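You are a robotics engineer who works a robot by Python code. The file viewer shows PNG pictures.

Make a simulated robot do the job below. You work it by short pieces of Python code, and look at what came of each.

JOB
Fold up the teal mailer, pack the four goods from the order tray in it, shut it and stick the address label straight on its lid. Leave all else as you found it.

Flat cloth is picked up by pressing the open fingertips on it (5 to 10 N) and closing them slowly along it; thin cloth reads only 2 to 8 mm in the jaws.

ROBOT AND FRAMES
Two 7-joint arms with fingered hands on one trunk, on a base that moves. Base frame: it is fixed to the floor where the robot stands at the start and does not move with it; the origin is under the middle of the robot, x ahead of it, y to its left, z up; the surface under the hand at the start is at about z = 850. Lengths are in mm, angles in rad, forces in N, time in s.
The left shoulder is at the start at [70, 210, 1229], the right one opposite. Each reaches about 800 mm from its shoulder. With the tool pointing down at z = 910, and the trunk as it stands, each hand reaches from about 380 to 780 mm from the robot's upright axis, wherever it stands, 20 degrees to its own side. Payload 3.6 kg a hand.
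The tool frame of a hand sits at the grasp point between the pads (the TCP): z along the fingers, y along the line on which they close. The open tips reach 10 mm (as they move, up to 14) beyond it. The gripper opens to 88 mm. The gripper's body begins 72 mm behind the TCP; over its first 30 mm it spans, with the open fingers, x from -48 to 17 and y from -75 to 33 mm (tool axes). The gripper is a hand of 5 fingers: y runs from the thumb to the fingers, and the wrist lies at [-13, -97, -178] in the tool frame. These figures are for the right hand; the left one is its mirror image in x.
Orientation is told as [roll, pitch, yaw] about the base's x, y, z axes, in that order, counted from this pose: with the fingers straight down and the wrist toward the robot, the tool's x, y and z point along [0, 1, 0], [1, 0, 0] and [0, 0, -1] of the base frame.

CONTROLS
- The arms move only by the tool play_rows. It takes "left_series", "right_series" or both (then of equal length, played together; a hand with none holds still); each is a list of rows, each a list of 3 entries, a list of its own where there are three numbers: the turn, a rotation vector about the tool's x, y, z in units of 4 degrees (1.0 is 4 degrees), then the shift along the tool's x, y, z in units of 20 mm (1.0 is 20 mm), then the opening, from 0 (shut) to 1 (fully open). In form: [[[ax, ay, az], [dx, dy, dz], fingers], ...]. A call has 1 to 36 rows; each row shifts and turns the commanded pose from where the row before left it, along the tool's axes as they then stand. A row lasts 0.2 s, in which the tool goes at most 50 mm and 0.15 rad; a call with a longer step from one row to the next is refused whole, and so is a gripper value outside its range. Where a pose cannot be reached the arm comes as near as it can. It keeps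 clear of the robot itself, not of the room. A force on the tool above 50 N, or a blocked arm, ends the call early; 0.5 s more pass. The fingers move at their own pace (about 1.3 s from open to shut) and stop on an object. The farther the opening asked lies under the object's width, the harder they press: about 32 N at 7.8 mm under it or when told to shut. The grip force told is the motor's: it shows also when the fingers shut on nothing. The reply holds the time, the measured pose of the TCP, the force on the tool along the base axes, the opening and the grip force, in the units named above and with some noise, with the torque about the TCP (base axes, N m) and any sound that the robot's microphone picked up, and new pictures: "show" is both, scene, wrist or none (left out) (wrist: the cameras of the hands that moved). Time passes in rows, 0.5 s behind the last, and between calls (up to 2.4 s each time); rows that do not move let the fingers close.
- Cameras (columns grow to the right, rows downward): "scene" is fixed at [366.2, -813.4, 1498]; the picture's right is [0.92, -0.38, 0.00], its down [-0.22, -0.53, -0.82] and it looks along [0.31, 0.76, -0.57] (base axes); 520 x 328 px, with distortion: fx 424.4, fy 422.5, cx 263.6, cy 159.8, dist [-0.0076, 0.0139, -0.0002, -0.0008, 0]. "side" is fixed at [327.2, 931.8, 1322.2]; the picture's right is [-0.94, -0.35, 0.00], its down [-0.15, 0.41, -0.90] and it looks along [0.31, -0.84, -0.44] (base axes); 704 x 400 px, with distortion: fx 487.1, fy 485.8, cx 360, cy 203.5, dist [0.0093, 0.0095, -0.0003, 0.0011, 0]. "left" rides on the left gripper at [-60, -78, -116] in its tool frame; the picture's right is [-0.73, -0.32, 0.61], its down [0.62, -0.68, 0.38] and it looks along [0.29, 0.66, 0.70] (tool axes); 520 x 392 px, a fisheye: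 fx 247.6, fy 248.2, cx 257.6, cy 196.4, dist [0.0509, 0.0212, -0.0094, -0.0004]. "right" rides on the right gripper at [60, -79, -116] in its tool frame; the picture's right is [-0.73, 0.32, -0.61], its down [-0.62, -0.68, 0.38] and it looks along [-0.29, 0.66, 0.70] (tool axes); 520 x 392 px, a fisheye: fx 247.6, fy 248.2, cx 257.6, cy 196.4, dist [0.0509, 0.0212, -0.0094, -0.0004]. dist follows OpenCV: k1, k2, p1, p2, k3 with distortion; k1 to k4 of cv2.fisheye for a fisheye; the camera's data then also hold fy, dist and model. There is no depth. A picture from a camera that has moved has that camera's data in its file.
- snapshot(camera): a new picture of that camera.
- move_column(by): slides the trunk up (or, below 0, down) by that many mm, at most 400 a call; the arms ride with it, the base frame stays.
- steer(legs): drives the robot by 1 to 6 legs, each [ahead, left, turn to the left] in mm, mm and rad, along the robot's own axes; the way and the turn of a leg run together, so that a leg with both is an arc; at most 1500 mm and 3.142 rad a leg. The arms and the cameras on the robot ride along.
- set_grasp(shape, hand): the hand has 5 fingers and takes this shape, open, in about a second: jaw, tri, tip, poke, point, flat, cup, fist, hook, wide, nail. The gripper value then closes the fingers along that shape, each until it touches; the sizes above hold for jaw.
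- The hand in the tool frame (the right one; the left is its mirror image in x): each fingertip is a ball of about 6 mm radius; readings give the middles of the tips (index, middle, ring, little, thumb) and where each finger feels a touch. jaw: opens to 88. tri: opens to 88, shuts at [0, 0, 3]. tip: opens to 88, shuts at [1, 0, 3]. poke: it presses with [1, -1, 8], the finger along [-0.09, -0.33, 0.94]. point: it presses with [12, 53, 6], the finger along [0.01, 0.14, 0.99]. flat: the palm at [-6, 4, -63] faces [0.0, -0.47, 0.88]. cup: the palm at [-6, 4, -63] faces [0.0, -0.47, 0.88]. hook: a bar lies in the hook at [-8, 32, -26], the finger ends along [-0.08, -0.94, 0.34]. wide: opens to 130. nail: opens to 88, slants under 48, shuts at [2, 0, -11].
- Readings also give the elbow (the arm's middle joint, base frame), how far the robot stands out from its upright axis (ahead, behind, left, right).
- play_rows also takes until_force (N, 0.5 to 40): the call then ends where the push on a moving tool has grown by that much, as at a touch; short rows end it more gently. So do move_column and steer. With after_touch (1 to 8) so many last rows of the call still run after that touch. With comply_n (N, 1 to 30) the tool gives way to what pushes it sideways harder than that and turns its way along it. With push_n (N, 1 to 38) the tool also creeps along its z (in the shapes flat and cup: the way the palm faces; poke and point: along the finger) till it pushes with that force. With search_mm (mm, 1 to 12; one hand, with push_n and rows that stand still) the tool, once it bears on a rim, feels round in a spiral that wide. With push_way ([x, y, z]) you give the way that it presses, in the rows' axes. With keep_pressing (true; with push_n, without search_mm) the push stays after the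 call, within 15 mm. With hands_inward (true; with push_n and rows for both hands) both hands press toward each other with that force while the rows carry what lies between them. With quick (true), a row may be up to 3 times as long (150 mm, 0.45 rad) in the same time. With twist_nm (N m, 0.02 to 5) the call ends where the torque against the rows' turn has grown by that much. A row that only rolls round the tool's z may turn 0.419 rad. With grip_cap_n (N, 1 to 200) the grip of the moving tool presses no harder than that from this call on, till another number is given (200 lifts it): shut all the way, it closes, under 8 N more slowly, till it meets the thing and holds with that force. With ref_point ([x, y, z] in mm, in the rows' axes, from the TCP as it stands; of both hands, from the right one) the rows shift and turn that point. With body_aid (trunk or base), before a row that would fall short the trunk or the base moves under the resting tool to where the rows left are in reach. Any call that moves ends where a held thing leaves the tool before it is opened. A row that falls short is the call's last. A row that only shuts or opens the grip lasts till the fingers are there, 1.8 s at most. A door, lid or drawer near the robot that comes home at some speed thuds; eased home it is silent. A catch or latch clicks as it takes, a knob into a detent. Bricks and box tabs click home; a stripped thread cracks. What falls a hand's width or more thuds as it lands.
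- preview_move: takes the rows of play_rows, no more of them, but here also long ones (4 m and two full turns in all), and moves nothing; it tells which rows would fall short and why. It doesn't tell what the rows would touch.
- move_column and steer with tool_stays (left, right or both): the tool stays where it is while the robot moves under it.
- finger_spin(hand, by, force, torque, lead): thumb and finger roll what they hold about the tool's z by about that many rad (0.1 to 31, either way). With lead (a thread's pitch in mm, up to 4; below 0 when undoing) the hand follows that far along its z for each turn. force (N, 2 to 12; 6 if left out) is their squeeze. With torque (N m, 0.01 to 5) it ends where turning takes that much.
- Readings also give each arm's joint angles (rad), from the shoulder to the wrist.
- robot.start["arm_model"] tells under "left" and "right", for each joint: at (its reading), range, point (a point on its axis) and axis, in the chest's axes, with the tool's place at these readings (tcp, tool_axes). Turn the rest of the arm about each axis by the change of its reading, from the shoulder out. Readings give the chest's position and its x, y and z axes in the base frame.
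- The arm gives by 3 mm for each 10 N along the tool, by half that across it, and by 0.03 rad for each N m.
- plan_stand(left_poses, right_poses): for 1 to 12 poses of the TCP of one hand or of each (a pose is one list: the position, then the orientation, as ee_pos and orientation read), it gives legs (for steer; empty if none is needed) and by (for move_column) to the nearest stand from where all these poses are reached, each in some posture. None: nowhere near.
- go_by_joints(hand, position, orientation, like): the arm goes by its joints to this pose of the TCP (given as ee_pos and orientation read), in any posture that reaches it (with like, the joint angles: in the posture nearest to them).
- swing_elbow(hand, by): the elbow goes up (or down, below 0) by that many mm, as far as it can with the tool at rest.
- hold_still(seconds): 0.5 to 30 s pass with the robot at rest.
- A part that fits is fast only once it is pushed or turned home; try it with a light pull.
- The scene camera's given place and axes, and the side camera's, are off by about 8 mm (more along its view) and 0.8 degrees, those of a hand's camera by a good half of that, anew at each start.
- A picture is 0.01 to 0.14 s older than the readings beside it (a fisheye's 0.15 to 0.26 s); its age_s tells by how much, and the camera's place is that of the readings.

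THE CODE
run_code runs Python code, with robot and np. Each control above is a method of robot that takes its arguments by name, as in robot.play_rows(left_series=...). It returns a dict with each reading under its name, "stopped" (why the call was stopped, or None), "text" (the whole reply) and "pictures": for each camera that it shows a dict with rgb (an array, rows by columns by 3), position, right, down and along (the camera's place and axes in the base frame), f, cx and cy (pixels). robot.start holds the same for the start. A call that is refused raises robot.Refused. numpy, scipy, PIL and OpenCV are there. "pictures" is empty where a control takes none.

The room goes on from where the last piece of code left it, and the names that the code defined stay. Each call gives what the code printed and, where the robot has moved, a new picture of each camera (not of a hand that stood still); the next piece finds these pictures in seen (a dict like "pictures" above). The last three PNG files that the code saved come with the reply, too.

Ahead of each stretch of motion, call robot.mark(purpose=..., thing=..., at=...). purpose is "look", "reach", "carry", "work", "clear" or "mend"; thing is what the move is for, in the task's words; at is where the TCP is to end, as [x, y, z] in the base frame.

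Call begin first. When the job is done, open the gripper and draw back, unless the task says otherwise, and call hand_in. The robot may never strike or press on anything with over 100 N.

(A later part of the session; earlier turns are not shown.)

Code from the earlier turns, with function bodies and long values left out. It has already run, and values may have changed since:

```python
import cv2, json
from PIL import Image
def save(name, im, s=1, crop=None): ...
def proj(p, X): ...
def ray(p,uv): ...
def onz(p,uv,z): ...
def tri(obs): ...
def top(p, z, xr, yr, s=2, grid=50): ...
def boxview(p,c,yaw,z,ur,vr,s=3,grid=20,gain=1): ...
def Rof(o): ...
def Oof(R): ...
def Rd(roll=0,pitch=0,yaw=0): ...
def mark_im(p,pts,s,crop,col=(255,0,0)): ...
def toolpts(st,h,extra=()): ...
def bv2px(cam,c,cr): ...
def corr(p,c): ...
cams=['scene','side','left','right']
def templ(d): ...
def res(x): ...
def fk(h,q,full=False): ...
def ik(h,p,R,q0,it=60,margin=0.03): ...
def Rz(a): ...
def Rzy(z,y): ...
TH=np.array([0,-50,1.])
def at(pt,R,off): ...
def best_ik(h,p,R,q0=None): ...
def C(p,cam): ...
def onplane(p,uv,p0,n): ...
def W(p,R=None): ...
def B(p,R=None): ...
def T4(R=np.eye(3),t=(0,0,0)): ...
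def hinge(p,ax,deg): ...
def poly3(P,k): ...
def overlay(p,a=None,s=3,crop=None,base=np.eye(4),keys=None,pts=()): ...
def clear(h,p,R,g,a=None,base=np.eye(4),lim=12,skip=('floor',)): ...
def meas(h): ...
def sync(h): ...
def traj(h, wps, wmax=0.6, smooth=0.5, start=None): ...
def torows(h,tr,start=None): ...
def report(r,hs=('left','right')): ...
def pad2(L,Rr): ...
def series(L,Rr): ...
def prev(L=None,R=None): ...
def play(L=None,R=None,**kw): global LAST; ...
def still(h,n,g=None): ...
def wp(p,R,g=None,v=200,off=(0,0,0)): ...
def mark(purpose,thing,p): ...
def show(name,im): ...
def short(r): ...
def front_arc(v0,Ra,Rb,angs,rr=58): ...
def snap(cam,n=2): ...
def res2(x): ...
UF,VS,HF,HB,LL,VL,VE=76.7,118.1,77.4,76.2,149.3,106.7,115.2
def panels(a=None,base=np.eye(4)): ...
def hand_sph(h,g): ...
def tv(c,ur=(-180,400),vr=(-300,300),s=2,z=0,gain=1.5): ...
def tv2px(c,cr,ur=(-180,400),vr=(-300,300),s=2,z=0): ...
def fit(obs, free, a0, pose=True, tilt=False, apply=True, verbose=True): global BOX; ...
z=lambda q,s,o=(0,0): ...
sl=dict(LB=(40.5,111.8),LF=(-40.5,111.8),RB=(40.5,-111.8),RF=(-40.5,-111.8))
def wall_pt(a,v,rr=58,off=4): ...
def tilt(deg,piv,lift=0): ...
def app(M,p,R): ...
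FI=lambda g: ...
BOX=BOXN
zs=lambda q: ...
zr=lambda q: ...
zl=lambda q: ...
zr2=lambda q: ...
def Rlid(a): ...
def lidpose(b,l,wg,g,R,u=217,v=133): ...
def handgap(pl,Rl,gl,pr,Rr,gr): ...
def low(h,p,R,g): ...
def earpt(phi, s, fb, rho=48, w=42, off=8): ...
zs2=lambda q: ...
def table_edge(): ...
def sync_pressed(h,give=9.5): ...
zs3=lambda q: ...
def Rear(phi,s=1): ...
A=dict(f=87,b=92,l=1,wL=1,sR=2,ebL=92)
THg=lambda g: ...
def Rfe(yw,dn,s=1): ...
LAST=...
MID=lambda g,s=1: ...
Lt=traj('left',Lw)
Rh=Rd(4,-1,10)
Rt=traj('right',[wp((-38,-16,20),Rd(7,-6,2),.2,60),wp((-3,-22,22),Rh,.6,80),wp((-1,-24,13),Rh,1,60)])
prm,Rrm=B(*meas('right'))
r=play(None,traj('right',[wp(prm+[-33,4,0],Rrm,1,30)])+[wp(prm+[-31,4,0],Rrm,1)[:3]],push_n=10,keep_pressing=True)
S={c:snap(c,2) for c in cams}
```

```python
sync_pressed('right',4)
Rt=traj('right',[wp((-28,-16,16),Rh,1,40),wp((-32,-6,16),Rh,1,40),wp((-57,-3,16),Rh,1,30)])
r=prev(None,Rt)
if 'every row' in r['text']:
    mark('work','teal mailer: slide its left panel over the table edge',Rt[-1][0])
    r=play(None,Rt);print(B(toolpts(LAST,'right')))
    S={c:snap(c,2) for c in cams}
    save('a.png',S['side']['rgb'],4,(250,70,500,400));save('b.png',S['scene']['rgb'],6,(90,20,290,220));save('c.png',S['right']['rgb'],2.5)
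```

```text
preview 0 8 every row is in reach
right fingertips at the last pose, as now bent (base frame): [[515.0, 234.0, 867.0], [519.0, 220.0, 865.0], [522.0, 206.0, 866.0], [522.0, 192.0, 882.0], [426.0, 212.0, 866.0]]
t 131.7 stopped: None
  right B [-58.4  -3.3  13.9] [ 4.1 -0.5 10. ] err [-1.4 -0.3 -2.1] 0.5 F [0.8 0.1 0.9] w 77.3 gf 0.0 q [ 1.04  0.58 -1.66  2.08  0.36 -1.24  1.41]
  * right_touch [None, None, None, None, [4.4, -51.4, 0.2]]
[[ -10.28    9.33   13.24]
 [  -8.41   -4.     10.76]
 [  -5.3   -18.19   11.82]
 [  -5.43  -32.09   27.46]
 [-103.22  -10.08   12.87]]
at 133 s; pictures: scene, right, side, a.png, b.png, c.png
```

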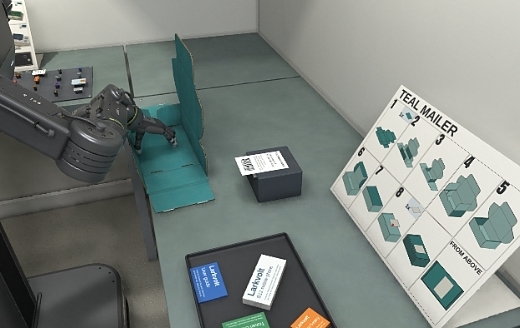

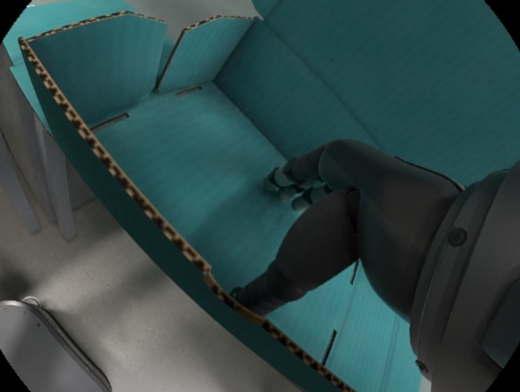

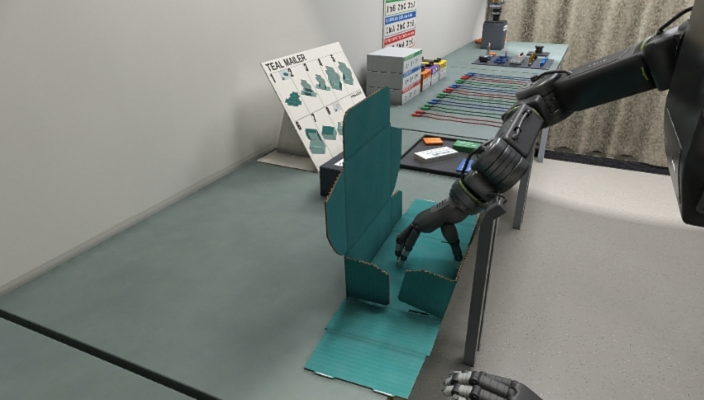

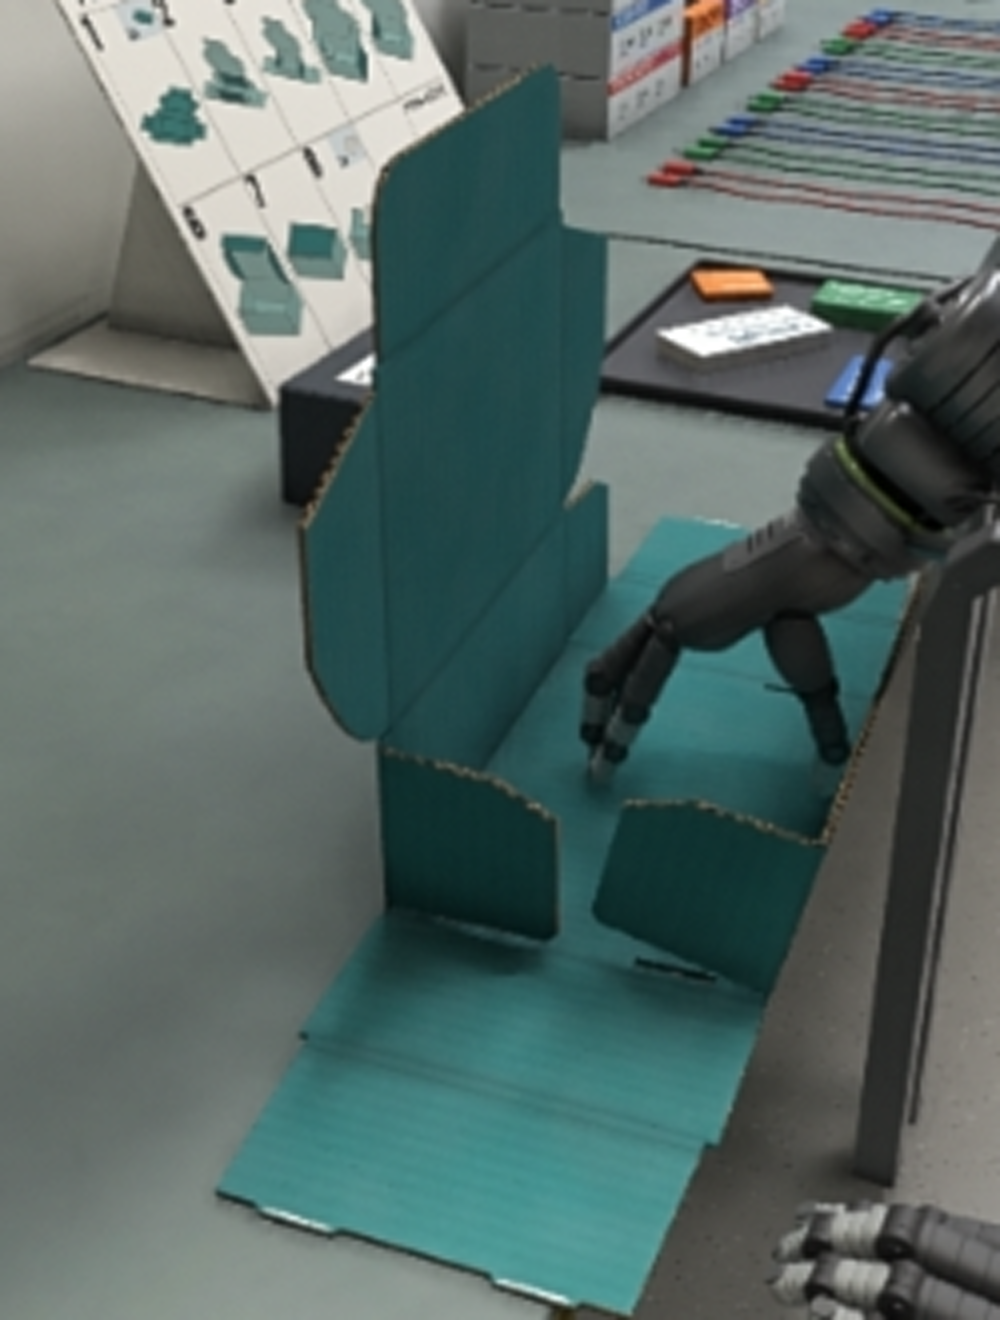

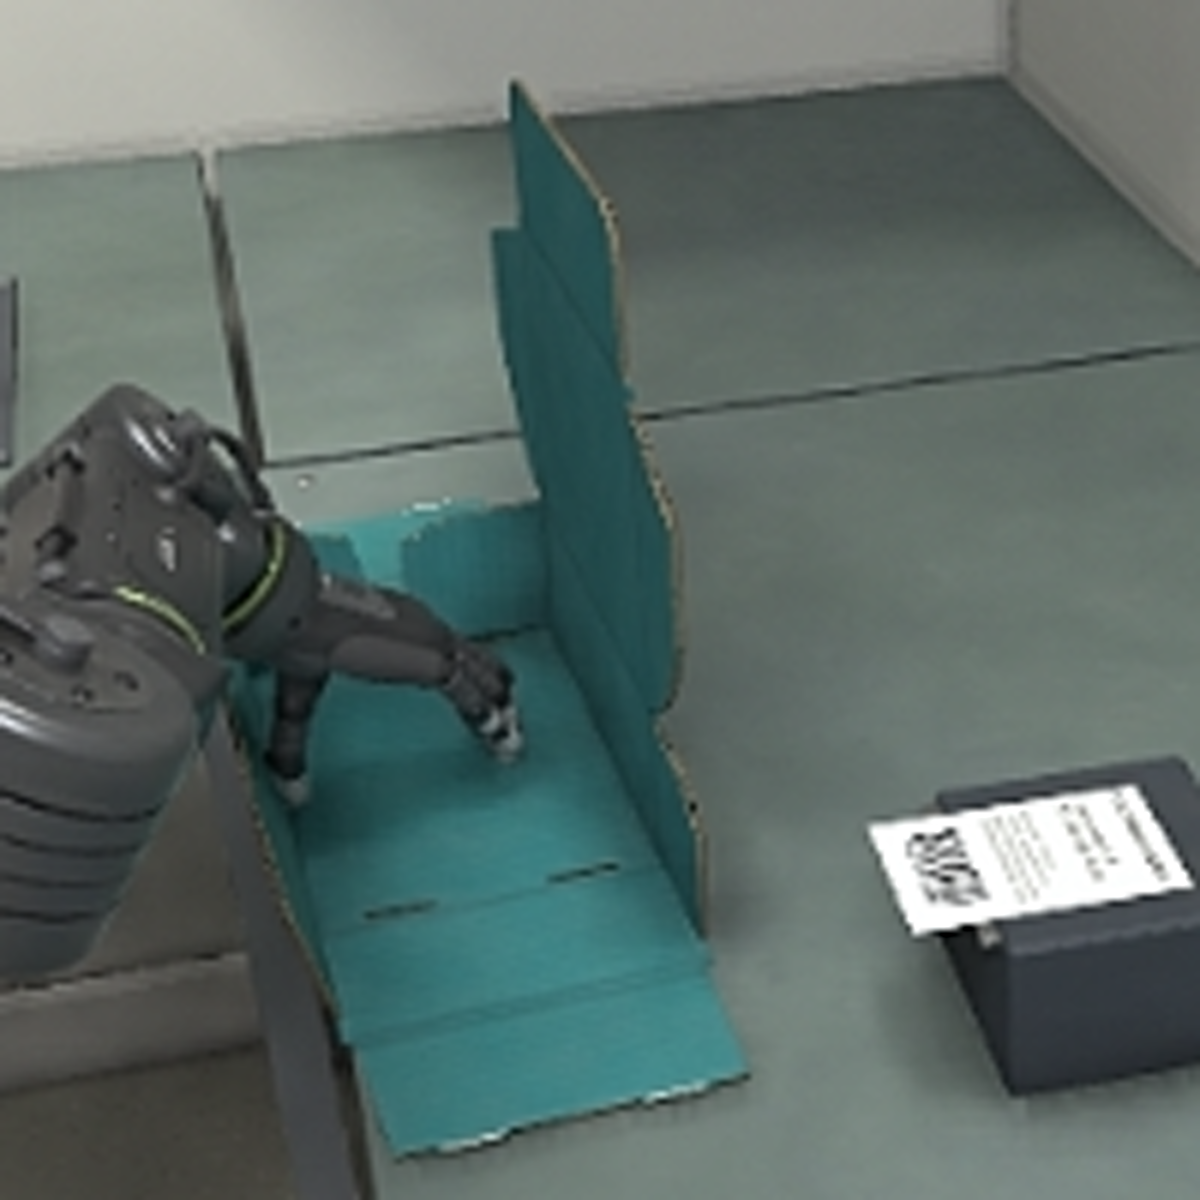

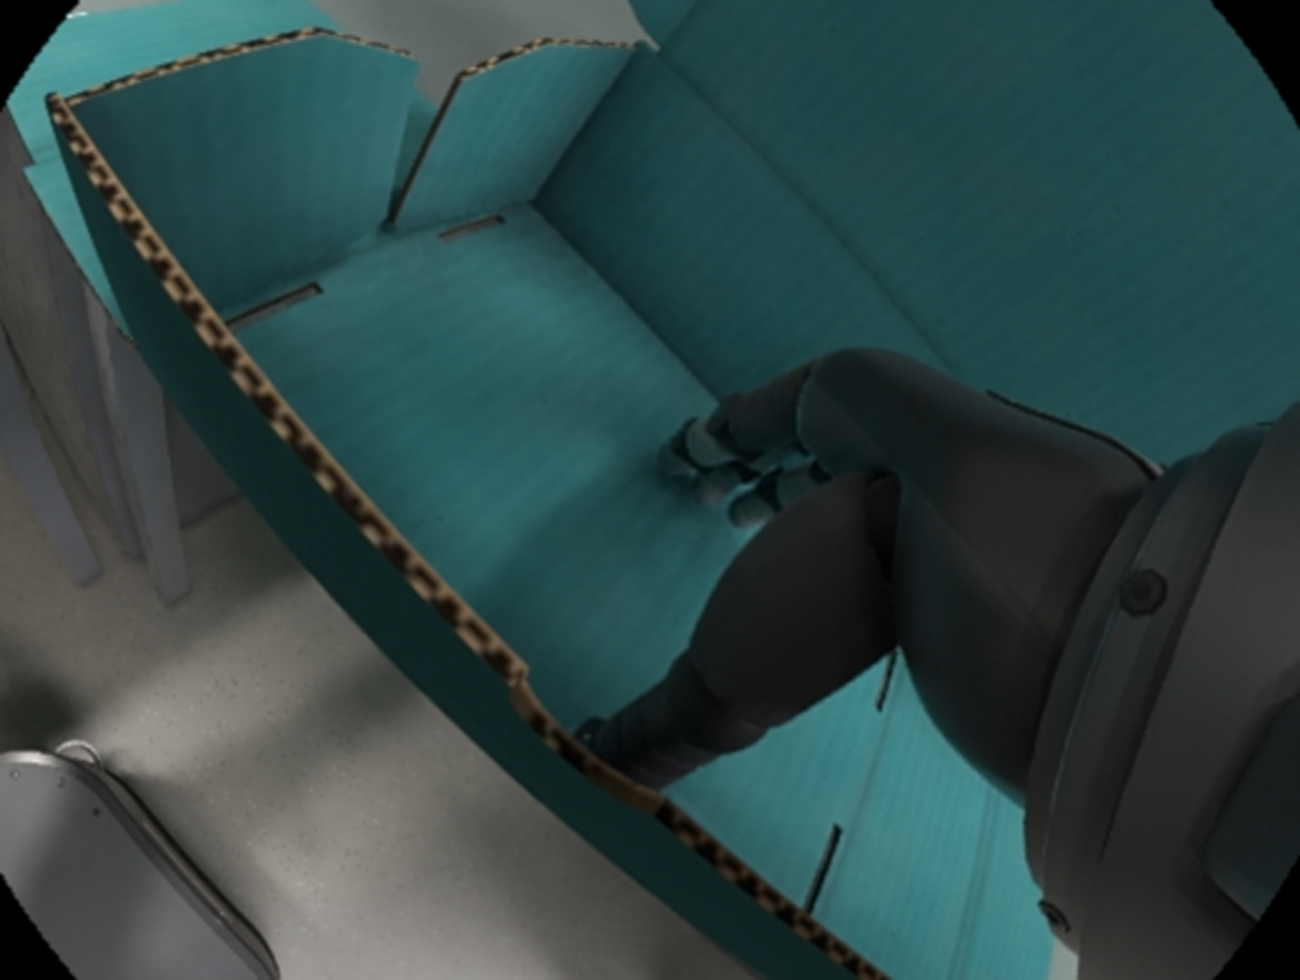

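```python
zd=lambda q:z(q,4,(250,70))
obs=[('scene','floor',sl['RB'],zs2((585,873))),('scene','floor',sl['RF'],zs2((401,910))),('scene','iR',(70.2,-277.5),zs2((749,1074))),('scene','iR',(-70.2,-277.5),zs2((395,1156))),('scene','wL',(271.9,175),zs2((492,230))),
('right','floor',sl['LB'],zr2((472,228))),('right','floor',sl['RF'],zr2((820,872))),('right','front',(-UF-HF,10.5),zr2((524,670))),('right','front',(-UF-HF,VE),zr2((56,98))),('right','ebL',(135,187),zr2((460,77))),('right','efL',(-135,187),zr2((417,58))),('right','lid',(152.9,106.7),zr2((660,52))),
('side','iL',(70.2,277.5),zd((217,1191))),('side','iL',(-70.2,277.5),zd((631,1311))),('side','floor',sl['LF'],zd((675,970))),('side','wL',(271.9,175),zd((303,524))),('side','wR',(271.9,-175),zd((606,235))),('side','lid',(152.9,106.7),zd((388,736))),('side','ebL',(135,187),zd((557,817))),('side','efL',(-135,187),zd((624,803))),('side','lid',(302.2,106.7),zd((376,371)))]
A,_=fit(obs,['f','b','l','wL','ebL','efL','sR'],dict(A,f=80))
te=table_edge();print(te);ue=lambda v:np.interp(v,te[:,1],te[:,0])
print(poly3(panels(A),'wL').round(0))
show('a.png',overlay(C(S['side'],'side'),A,4,(250,70,500,400)))
```

```text
shift [-30.3   4.7  -0.    0.   -0.   -3. ] {'f': 79.6, 'b': 88.1, 'l': 1.2, 'wL': 1.2, 'ebL': 88.7, 'efL': 92.6, 'sR': 1.0} res [ 0.2  0.   0.4  0.2  0.6 -0.3  0.7  0.1  0.1 -0.3 -0.6  0.   0.6  1.4  0.5  0.2 -2.7 -7.9 -0.   0.2 -0.7  0.9 -1.4  1.1 -1.  -0.5 -1.6  0.5 -0.9
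 -0.3  0.   0.4 -0.3 -0.3 -0.7 -1.2 -0.8  0.1 -1.2 -0.3  0.2 -0.2]
BOX [496.22 227.13 852.8 ] -0.49616889985255236
[[ -87.89 -283.56    0.  ]
 [ -65.22   15.58    0.  ]
 [ -42.55  314.72    0.  ]]
[[ 79. 107.  77.]
 [ 79. 125.  82.]
 [ 79. 143.  95.]
 [ 79. 162. 118.]
 [ 79. 175. 144.]
 [ 79. 175. 195.]
 [ 81. 107. 217.]]
at 133 s; pictures: a.png
```

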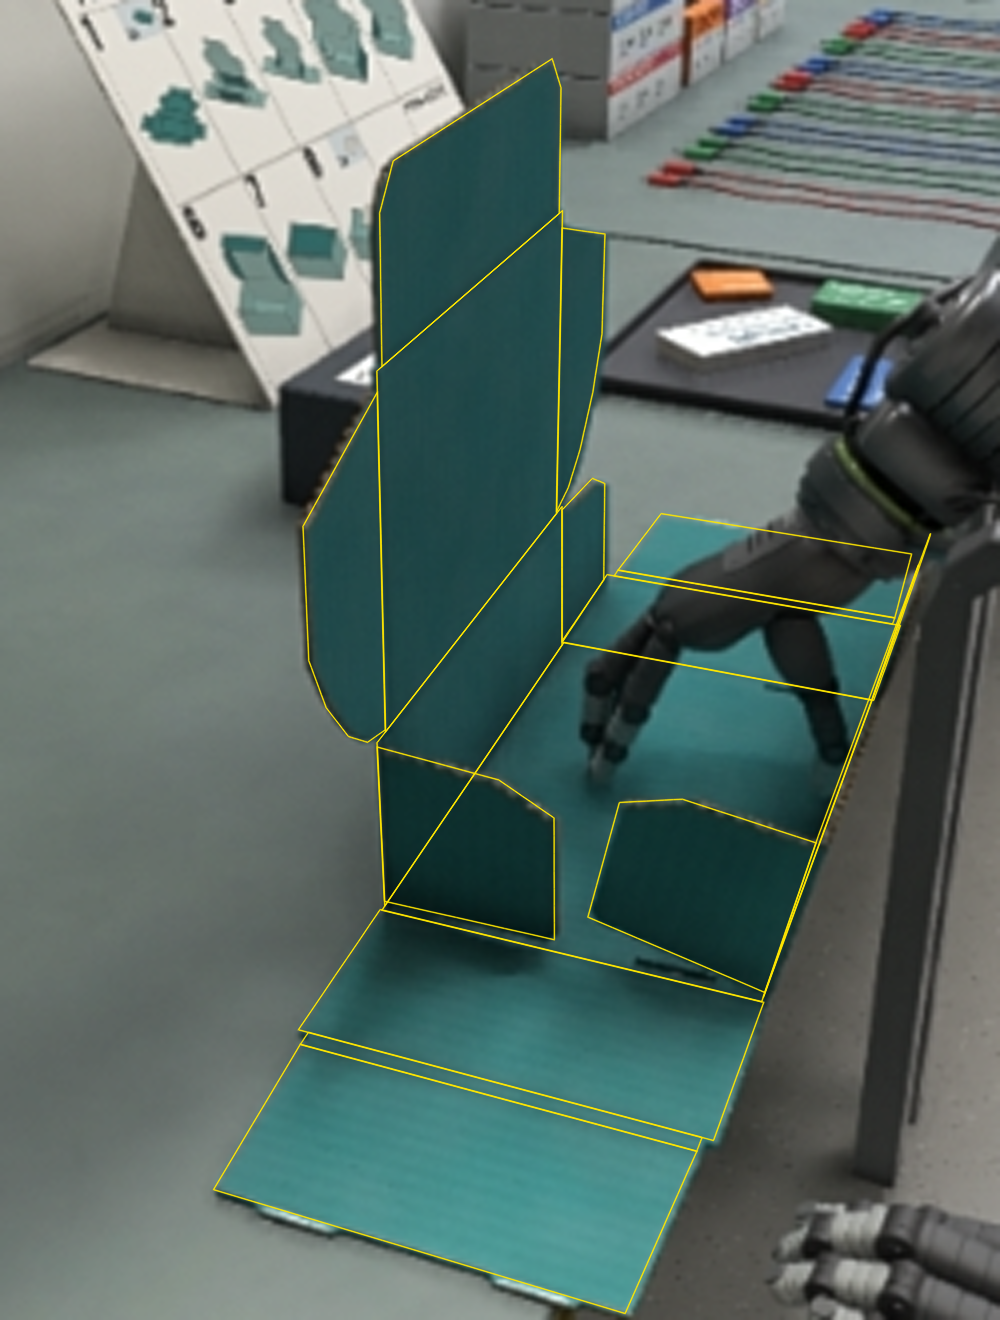

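```python
def dist_to(h,p,R,g,a,keys,parts=None):
    Sx,lab=hand_sph(h,g);X=Sx[:,:3]@R.T+p;P=panels(a);best=1e9
    for k in keys:
        M,pl=P[k];Y=(X-M[:3,3])@M[:3,:3];cnt=np.array(pl,np.float32)
        for y,s_,l in zip(Y,Sx,lab):
            if parts and l not in parts: continue
            d2=max(0,-cv2.pointPolygonTest(cnt,(float(y[0]),float(y[1])),True));best=min(best,np.hypot(d2,y[2]+1)-s_[3]-1)
    return best
FING=('index','middle','ring','little')
def side_key(h,al,psi,th,ut,rt,ib=0):
    s=1 if h=='left' else -1;n='L' if s>0 else 'R';a={**A,'s'+n:al,'i'+n:ib};R=Rd(0,-th,-s*psi);M=panels(a)['i'+n][0]
    for off in np.arange(60,-5,-.5):
        tip=M[:3,:3]@np.array([ut,s*(VS+rt),-off])+M[:3,3];p=tip-R@MID(1,s)
        if dist_to(h,p,R,1,a,['i'+n],FING)<=0: break
    return p,R,a,off
def table_gap(h,p,R,g):
    Sx,lab=hand_sph(h,g);X=Sx[:,:3]@R.T+p;dd=np.hypot(np.maximum(0,ue(X[:,1])-X[:,0]),np.maximum(0,X[:,2]+2))-Sx[:,3];return lab[dd.argmin()],round(dd.min())
keys=[(0,8,60,-58,132,0),(8,10,62,-56,132,2),(18,18,62,-50,132,4),(30,32,58,-42,134,5),(42,48,54,-32,136,5),(55,64,50,-22,136,5),(68,78,48,-12,135,5),(80,86,48,-5,134,5),(90,88,48,-3,132,5)]
KS=[side_key('left',*k) for k in keys]
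prh=np.array([3,-24,9.])
for k,(p,R,a,off) in zip(keys,KS): print(k[0],off,(p+R@MID(1)).round(0),(p+R@TH).round(0),clear('left',p,R,1,a,lim=10),table_gap('left',p,R,1),handgap(p,R,1,prh,Rh,1))
def roll_key(h,psi,rho,wt,vt,al=90,uc=-3,off=8):
    s=1 if h=='left' else -1;n='L' if s>0 else 'R';a={**A,'s'+n:al,'i'+n:psi};M=panels(a)['i'+n][0]
    F=M[:3,:3]@np.array([uc,s*(202.5+rho),-off])+M[:3,3];T=np.array([uc,s*vt,wt]);y=F-T;L=np.linalg.norm(y);y/=L
    g=min(1,(L-13)/86.5);zz=np.cross([1,0,0],y)*s;R=Rzy(zz,y)
    return F-R@MID(g,s),R,g,a
rk=[(25,50,48,165),(48,50,44,141),(70,49,42,125),(90,48,41,123),(110,47,39,122),(130,47,37,122),(150,47,34,122),(165,47,32,122)]
KR=[roll_key('left',*k) for k in rk]
for k,(p,R,g,a) in zip(rk,KR): print(k[0],round(g,2),np.degrees(Oof(R)).round(0),(p+R@MID(g)).round(0),(p+R@THg(g)).round(0),clear('left',p,R,g,a,lim=10),table_gap('left',p,R,g),handgap(p,R,g,prh,Rh,1))
p0,Rk0=KS[0][:2]
L0=traj('left',[wp(p0+[-28,0,-4],Rk0,1,100),wp(p0+[0,0,-5],Rk0,1,60)])
L1=traj('left',[wp(p,R,1,70) for p,R,a,o in KS],start=L0[-1])
L2=traj('left',[wp(p,R,g,50) for p,R,g,a in KR],start=L1[-1])
print(len(L0),len(L1),len(L2));full=L0+L1+L2
print(short(robot.preview_move(**series(full[::2]+[full[-1]],None))))
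for p,R,g in L0: print(clear('left',*B(p,R),g,A,lim=10),table_gap('left',*B(p,R),g))
```

```text
0 20.5 [-58. 250. -20.] [-110.  248. -106.] {'iL': ('ring', -0.3)} ('middle', 5) ('index', 'cam', 242)
8 21.0 [-56. 252.  -1.] [-105.  252.  -87.] {'iL': ('index', -0.1)} ('middle', 3) ('index', 'cam', 236)
18 24.0 [-50. 251.  22.] [-99. 258. -65.] {'iL': ('index', -0.0)} ('middle', 18) ('index', 'cam', 230)
30 24.5 [-42. 246.  51.] [-93. 267. -32.] {'iL': ('index', -0.2)} ('thumb', 41) ('index', 'cam', 219)
42 17.5 [-32. 229.  82.] [-79. 267.   3.] {'iL': ('index', -0.2)} ('thumb', 27) ('index', 'cam', 198)
55 13.0 [-22. 203. 107.] [-59. 258.  33.] {'iL': ('index', -0.2)} ('thumb', 31) ('index', 'cam', 174)
68 10.5 [-12. 174. 124.] [-35. 239.  51.] {'iL': ('index', -0.0)} ('thumb', 47) ('index', 'cam', 152)
80 8.5 [ -5. 145. 132.] [-19. 213.  59.] {'iL': ('index', -0.1)} ('thumb', 55) ('index', 'cam', 130)
90 8.0 [ -3. 122. 133.] [-14. 189.  60.] {'iL': ('index', -0.1)} ('thumb', 56) ('index', 'cam', 111)
25 1 [  0. -54. -90.] [ -3. 103. 133.] [-12. 163.  54.] {'iL': ('middle', -0.0)} ('thumb', 50) ('index', 'cam', 96)
48 0.98 [ -0. -54. -90.] [ -3.  83. 123.] [-12. 142.  45.] {'iL': ('middle', 0.0)} ('thumb', 41) ('index', 'cam', 83)
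70 0.83 [ -0. -50. -90.] [ -3.  71. 107.] [-12. 126.  43.] {'efL': ('thumb', 6.3), 'sL': ('thumb', 0.2), 'iL': ('middle', 0.0)} ('thumb', 39) ('index', 'cam', 77)
90 0.73 [  0. -40. -90.] [-3. 65. 90.] [-12. 124.  42.] {'efL': ('thumb', 4.0), 'sL': ('thumb', -2.2), 'iL': ('middle', 0.0)} ('thumb', 38) ('middle', 'palm', 71)
110 0.61 [  0. -31. -90.] [-3. 65. 73.] [-12. 123.  40.] {'efL': ('thumb', 2.6), 'sL': ('thumb', -3.5), 'iL': ('middle', 0.0)} ('thumb', 36) ('ring', 'index', 70)
130 0.48 [  0. -21. -90.] [-3. 71. 56.] [-12. 123.  38.] {'efL': ('thumb', 2.3), 'sL': ('thumb', -3.8), 'iL': ('middle', 0.0)} ('thumb', 34) ('ring', 'index', 73)
150 0.33 [  0. -12. -90.] [-3. 81. 43.] [-12. 122.  35.] {'efL': ('thumb', 2.1), 'sL': ('thumb', -4.0), 'stL': ('thumb', 9.0), 'iL': ('middle', -0.0)} ('thumb', 31) ('ring', 'index', 74)
165 0.21 [  0.  -6. -90.] [-3. 91. 35.] [-12. 122.  33.] {'efL': ('thumb', 2.0), 'sL': ('thumb', -4.1), 'stL': ('thumb', 9.0), 'iL': ('middle', -0.0)} ('thumb', 28) ('ring', 'index', 78)
7 19 14
every row is in reach
{} ('middle', 61)
{} ('middle', 50)
{} ('middle', 40)
{} ('middle', 30)
{} ('middle', 20)
{'iL': ('ring', 6.8)} ('middle', 10)
{'iL': ('ring', 3.4)} ('middle', 5)
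at 135 s; pictures: scene, side
```

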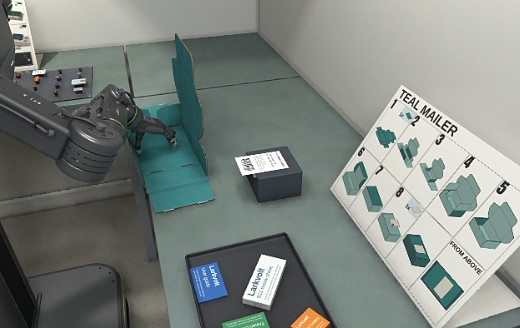

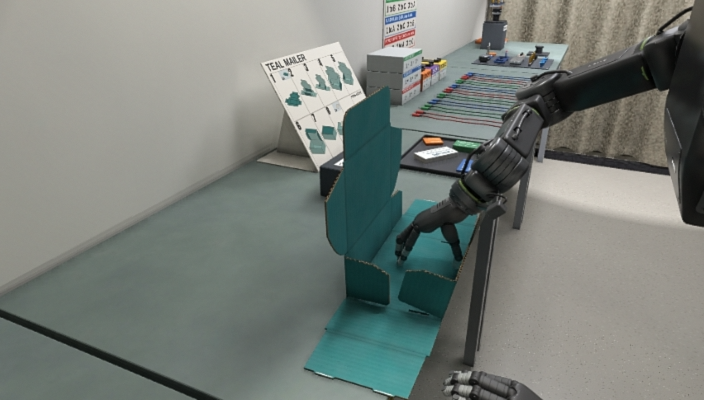

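```python
keys[0]=(0,8,62,-59.5,132,0);keys[1]=(8,10,63,-58,132,2)
KS=[side_key('left',*k) for k in keys];p0,Rk0=KS[0][:2]
L0=traj('left',[wp(p0+[-28,0,-4],Rk0,1,100),wp(p0+[0,0,-4],Rk0,1,60)])
Rt=traj('right',[wp((-5,-18,16),Rh,1,60),wp((4,-24,12),Rh,1,40)])
mark('reach','teal mailer: floor and left side wall',L0[-1][0])
r=play(L0,Rt)
mark('work','teal mailer: hold the floor down',W((4,-24,8)))
r=play(None,still('right',5),push_n=18,keep_pressing=True)
S={c:snap(c,2) for c in cams}
show('a.png',overlay(C(S['left'],'left'),A,4,(160,0,480,300),pts=toolpts(LAST,'left')));show('b.png',overlay(C(S['side'],'side'),A,4,(250,70,500,400)))
```

```text
t 137.6 stopped: None
  left B [-86.  244.6 -67.7] [ -0.6 -62.1  -7.5] err [ 0.3 -0.2 -2.9] 0.3 F [-0.6 -0.7  0.8] w 85.5 gf 0.0 q [-0.63  0.11  0.05  1.62 -0.03  0.74  0.15]
  right B [  0.1 -24.6  10.7] [ 3.8 -0.7  9.9] err [-3.9 -0.6 -1.3] 0.4 F [0.3 0.  0.1] w 87.0 gf 0.0 q [ 1.05  0.59 -1.63  2.    0.39 -1.2   1.4 ]
t 139.2 stopped: None
  right B [  2.8 -23.    8.3] [ 3.6 -2.3  9.7] err [-1.2  1.  -3.7] 1.4 F [-3.7 -1.9 17.1] w 82.4 gf 0.1 q [ 1.03  0.58 -1.64  1.99  0.34 -1.19  1.41]
  * left_mean force [0.19, -0.04, -0.25]
  * right_mean force [-2.26, -1.18, 14.11]
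  * right_still pressing with 18
  * right_touch [None, [-12.8, 51.5, 9.2], None, None, [-1.4, -51.2, 6.4]]
at 139 s; pictures: scene, right, left, side, a.png, b.png
```

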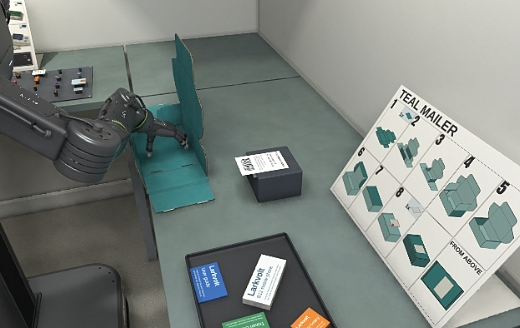

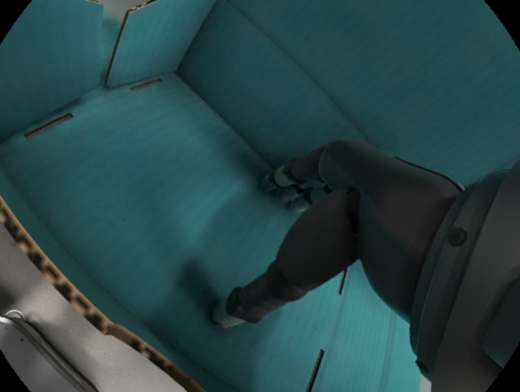

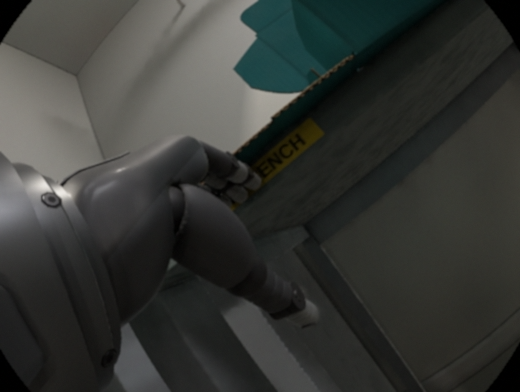

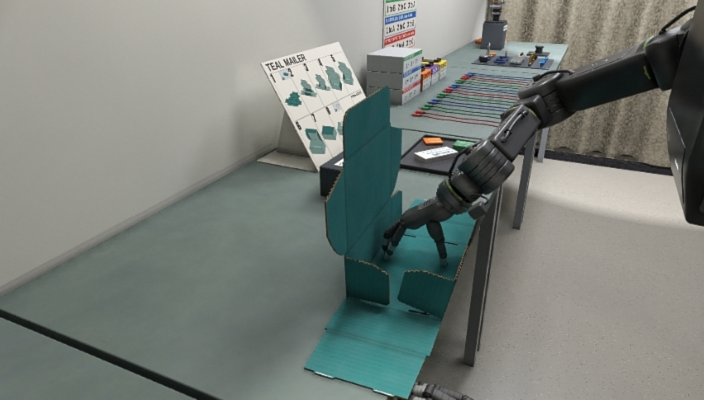

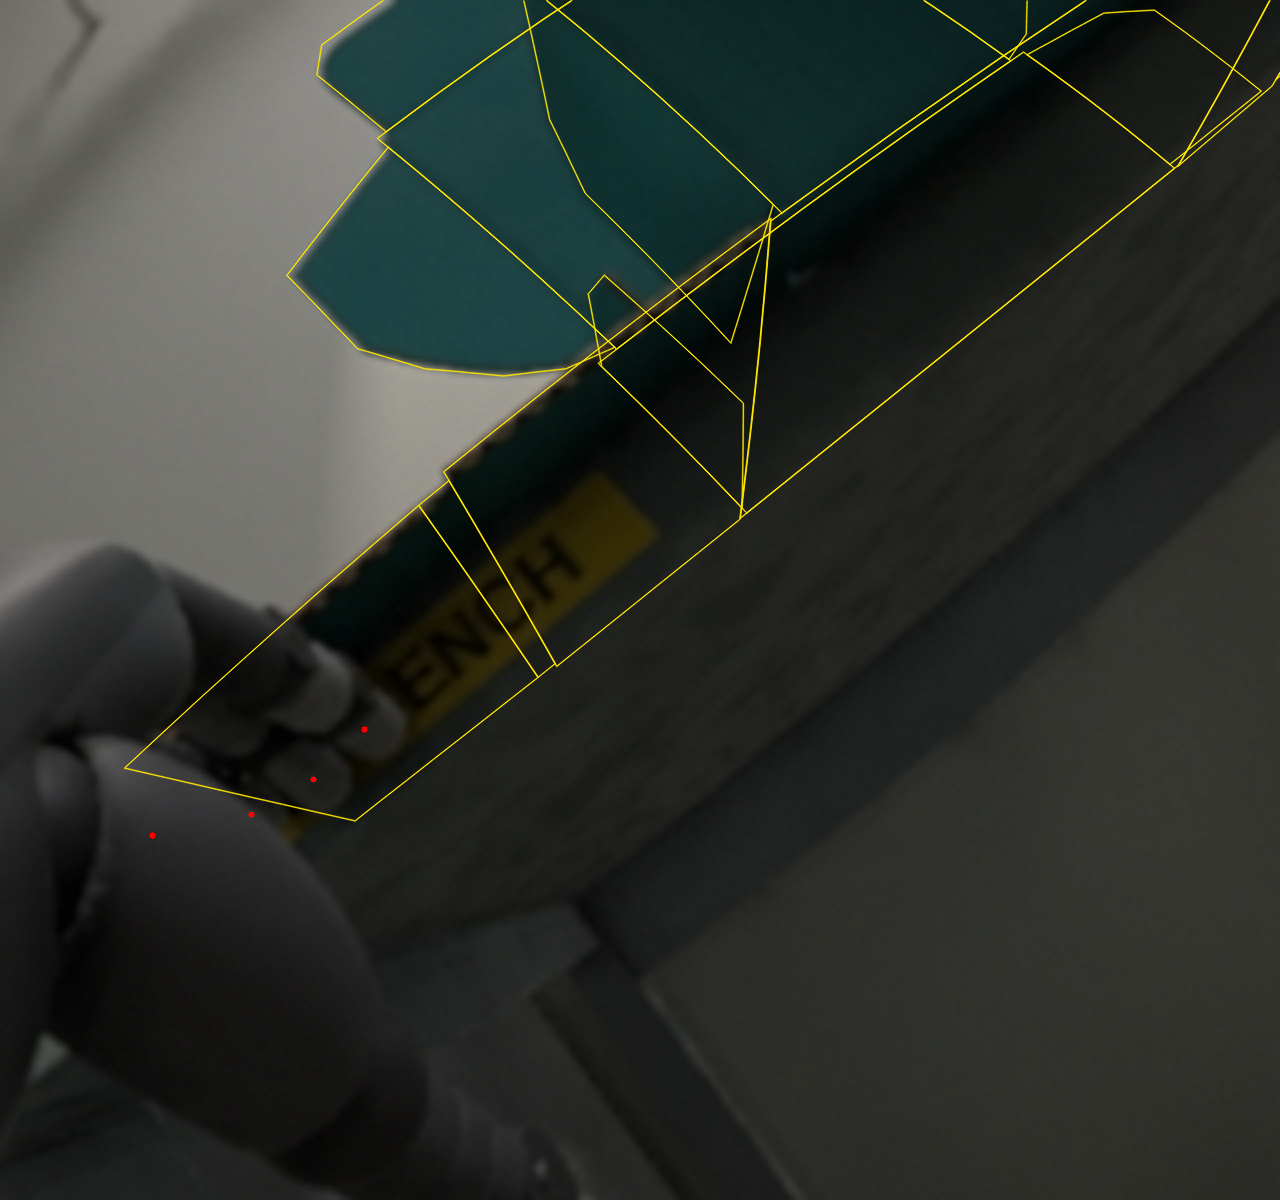

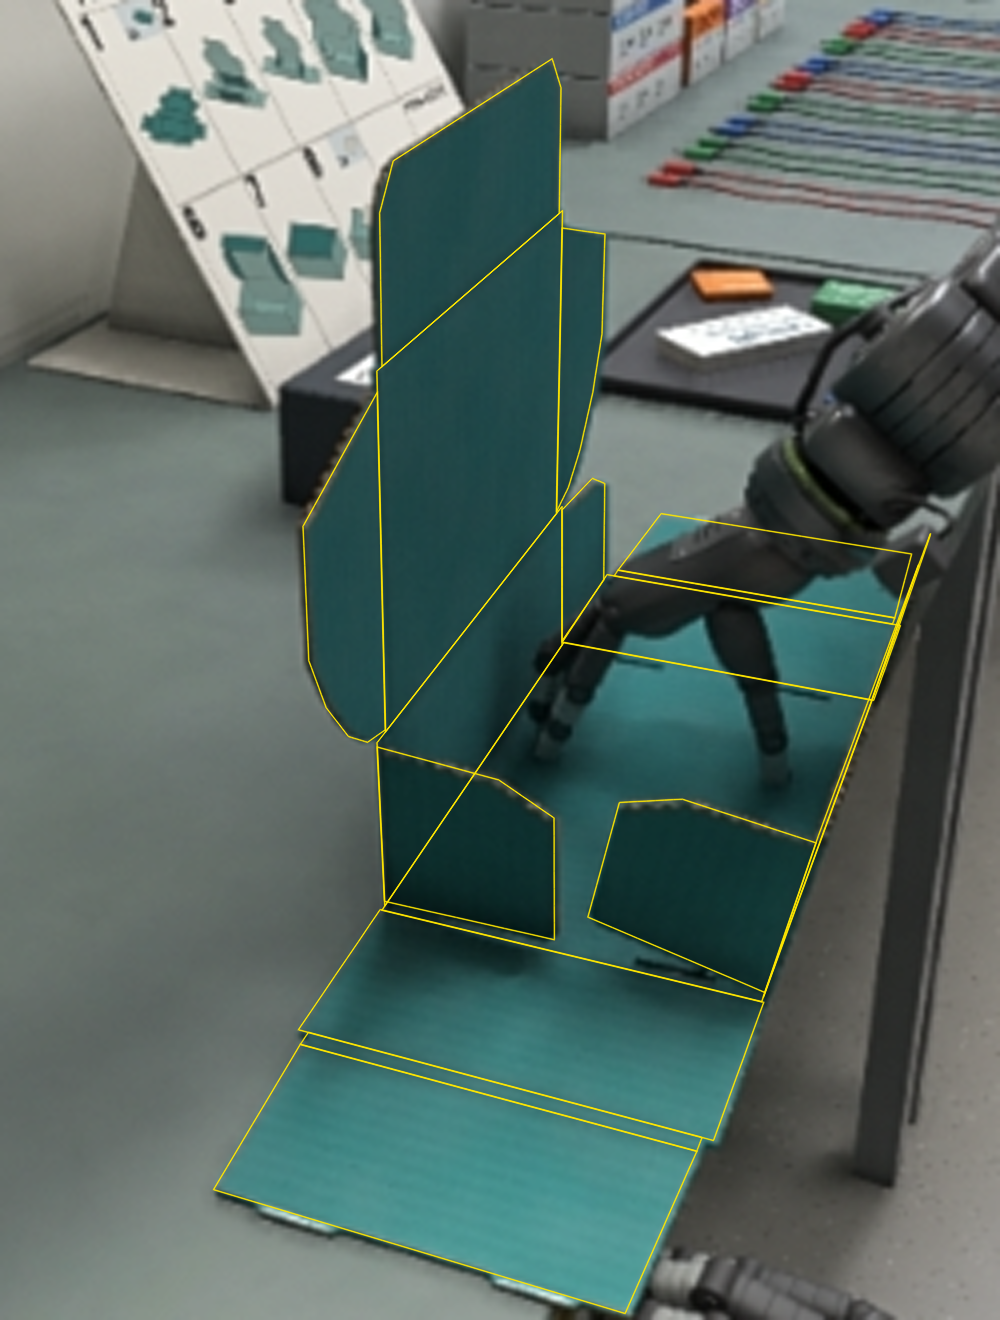

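```python
import inspect
print(A, BOX)
for k in KS: print(np.round(k[0],1), np.round(Oof(k[1]),2), k[2], k[3])
for k in KR: print(np.round(k[0],1), np.round(Oof(k[1]),2), k[2], k[3])
```

```text
{'f': np.float64(79.62489295046167), 'b': np.float64(88.10257642819654), 'l': np.float64(1.1597091419192858), 'wL': np.float64(1.2452828793621422), 'sR': np.float64(0.9639061862514948), 'ebL': np.float64(88.68762217194671), 'efL': np.float64(92.5981349336718)} {'c': array([496.22, 227.13, 852.8 ]), 'yaw': np.float64(-0.008659780948425046)}
[-86.4 244.8 -60.8] [-0.   -1.08 -0.14] {'f': np.float64(79.62489295046167), 'b': np.float64(88.10257642819654), 'l': np.float64(1.1597091419192858), 'wL': np.float64(1.2452828793621422), 'sR': np.float64(0.9639061862514948), 'ebL': np.float64(88.68762217194671), 'efL': np.float64(92.5981349336718), 'sL': 0, 'iL': 0} 18.5
[-84.3 247.3 -41.3] [-0.   -1.1  -0.17] {'f': np.float64(79.62489295046167), 'b': np.float64(88.10257642819654), 'l': np.float64(1.1597091419192858), 'wL': np.float64(1.2452828793621422), 'sR': np.float64(0.9639061862514948), 'ebL': np.float64(88.68762217194671), 'efL': np.float64(92.5981349336718), 'sL': 8, 'iL': 2} 19.0
[-77.4 250.9 -20.4] [-0.   -1.08 -0.31] {'f': np.float64(79.62489295046167), 'b': np.float64(88.10257642819654), 'l': np.float64(1.1597091419192858), 'wL': np.float64(1.2452828793621422), 'sR': np.float64(0.9639061862514948), 'ebL': np.float64(88.68762217194671), 'efL': np.float64(92.5981349336718), 'sL': 18, 'iL': 4} 24.0
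[-71.2 253.3  10.5] [ 0.   -1.01 -0.56] {'f': np.float64(79.62489295046167), 'b': np.float64(88.10257642819654), 'l': np.float64(1.1597091419192858), 'wL': np.float64(1.2452828793621422), 'sR': np.float64(0.9639061862514948), 'ebL': np.float64(88.68762217194671), 'efL': np.float64(92.5981349336718), 'sL': 30, 'iL': 5} 24.5
[-59.8 246.   44.2] [ 0.   -0.94 -0.84] {'f': np.float64(79.62489295046167), 'b': np.float64(88.10257642819654), 'l': np.float64(1.1597091419192858), 'wL': np.float64(1.2452828793621422), 'sR': np.float64(0.9639061862514948), 'ebL': np.float64(88.68762217194671), 'efL': np.float64(92.5981349336718), 'sL': 42, 'iL': 5} 17.5
[-45.  230.   71.5] [-0.   -0.87 -1.12] {'f': np.float64(79.62489295046167), 'b': np.float64(88.10257642819654), 'l': np.float64(1.1597091419192858), 'wL': np.float64(1.2452828793621422), 'sR': np.float64(0.9639061862514948), 'ebL': np.float64(88.68762217194671), 'efL': np.float64(92.5981349336718), 'sL': 55, 'iL': 5} 13.0
[-28.2 207.   88.9] [ 0.   -0.84 -1.36] {'f': np.float64(79.62489295046167), 'b': np.float64(88.10257642819654), 'l': np.float64(1.1597091419192858), 'wL': np.float64(1.2452828793621422), 'sR': np.float64(0.9639061862514948), 'ebL': np.float64(88.68762217194671), 'efL': np.float64(92.5981349336718), 'sL': 68, 'iL': 5} 10.5
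[-16.4 179.9  97.1] [ 0.   -0.84 -1.5 ] {'f': np.float64(79.62489295046167), 'b': np.float64(88.10257642819654), 'l': np.float64(1.1597091419192858), 'wL': np.float64(1.2452828793621422), 'sR': np.float64(0.9639061862514948), 'ebL': np.float64(88.68762217194671), 'efL': np.float64(92.5981349336718), 'sL': 80, 'iL': 5} 8.5
[-13.2 156.6  97.7] [ 0.   -0.84 -1.54] {'f': np.float64(79.62489295046167), 'b': np.float64(88.10257642819654), 'l': np.float64(1.1597091419192858), 'wL': np.float64(1.2452828793621422), 'sR': np.float64(0.9639061862514948), 'ebL': np.float64(88.68762217194671), 'efL': np.float64(92.5981349336718), 'sL': 90, 'iL': 5} 8.0
[-12.  134.4  94.8] [ 0.   -0.94 -1.57] 1 {'f': np.float64(79.62489295046167), 'b': np.float64(88.10257642819654), 'l': np.float64(1.1597091419192858), 'wL': np.float64(1.2452828793621422), 'sR': np.float64(0.9639061862514948), 'ebL': np.float64(88.68762217194671), 'efL': np.float64(92.5981349336718), 'sL': 90, 'iL': 25}
[-12.  114.5  85.6] [-0.   -0.94 -1.57] 0.9814931458651739 {'f': np.float64(79.62489295046167), 'b': np.float64(88.10257642819654), 'l': np.float64(1.1597091419192858), 'wL': np.float64(1.2452828793621422), 'sR': np.float64(0.9639061862514948), 'ebL': np.float64(88.68762217194671), 'efL': np.float64(92.5981349336718), 'sL': 90, 'iL': 48}
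[-12.  100.   76.8] [-0.   -0.88 -1.57] 0.8319460090745229 {'f': np.float64(79.62489295046167), 'b': np.float64(88.10257642819654), 'l': np.float64(1.1597091419192858), 'wL': np.float64(1.2452828793621422), 'sR': np.float64(0.9639061862514948), 'ebL': np.float64(88.68762217194671), 'efL': np.float64(92.5981349336718), 'sL': 90, 'iL': 70}
[-12.   95.8  68.2] [ 0.   -0.71 -1.57] 0.7287792291383218 {'f': np.float64(79.62489295046167), 'b': np.float64(88.10257642819654), 'l': np.float64(1.1597091419192858), 'wL': np.float64(1.2452828793621422), 'sR': np.float64(0.9639061862514948), 'ebL': np.float64(88.68762217194671), 'efL': np.float64(92.5981349336718), 'sL': 90, 'iL': 90}
[-12.   95.   58.7] [ 0.   -0.54 -1.57] 0.6115451967571407 {'f': np.float64(79.62489295046167), 'b': np.float64(88.10257642819654), 'l': np.float64(1.1597091419192858), 'wL': np.float64(1.2452828793621422), 'sR': np.float64(0.9639061862514948), 'ebL': np.float64(88.68762217194671), 'efL': np.float64(92.5981349336718), 'sL': 90, 'iL': 110}
[-12.   97.   49.6] [ 0.   -0.36 -1.57] 0.48423819915535843 {'f': np.float64(79.62489295046167), 'b': np.float64(88.10257642819654), 'l': np.float64(1.1597091419192858), 'wL': np.float64(1.2452828793621422), 'sR': np.float64(0.9639061862514948), 'ebL': np.float64(88.68762217194671), 'efL': np.float64(92.5981349336718), 'sL': 90, 'iL': 130}
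[-12.  101.7  41.3] [ 0.   -0.2  -1.57] 0.33481363646019735 {'f': np.float64(79.62489295046167), 'b': np.float64(88.10257642819654), 'l': np.float64(1.1597091419192858), 'wL': np.float64(1.2452828793621422), 'sR': np.float64(0.9639061862514948), 'ebL': np.float64(88.68762217194671), 'efL': np.float64(92.5981349336718), 'sL': 90, 'iL': 150}
[-12.  106.5  36.5] [ 0.   -0.1  -1.57] 0.20666718772169296 {'f': np.float64(79.62489295046167), 'b': np.float64(88.10257642819654), 'l': np.float64(1.1597091419192858), 'wL': np.float64(1.2452828793621422), 'sR': np.float64(0.9639061862514948), 'ebL': np.float64(88.68762217194671), 'efL': np.float64(92.5981349336718), 'sL': 90, 'iL': 165}
at 139 s; pictures: none, as the robot has not moved
```

```python
for c in ['scene','side','left','right']: S[c]=C(snap(c,2),c)
Image.fromarray(overlay(S['scene'],A,2,keys=['floor','front','back','sL','iL','sR','iR'])).save('a.png')
Image.fromarray(overlay(S['side'],A,2,keys=['floor','front','back','sL','iL','sR','iR'])).save('b.png')
Image.fromarray(np.hstack([S['left']['rgb'],S['right']['rgb']])).save('c.png')
```

```text
at 139 s; pictures: a.png, b.png, c.png
```

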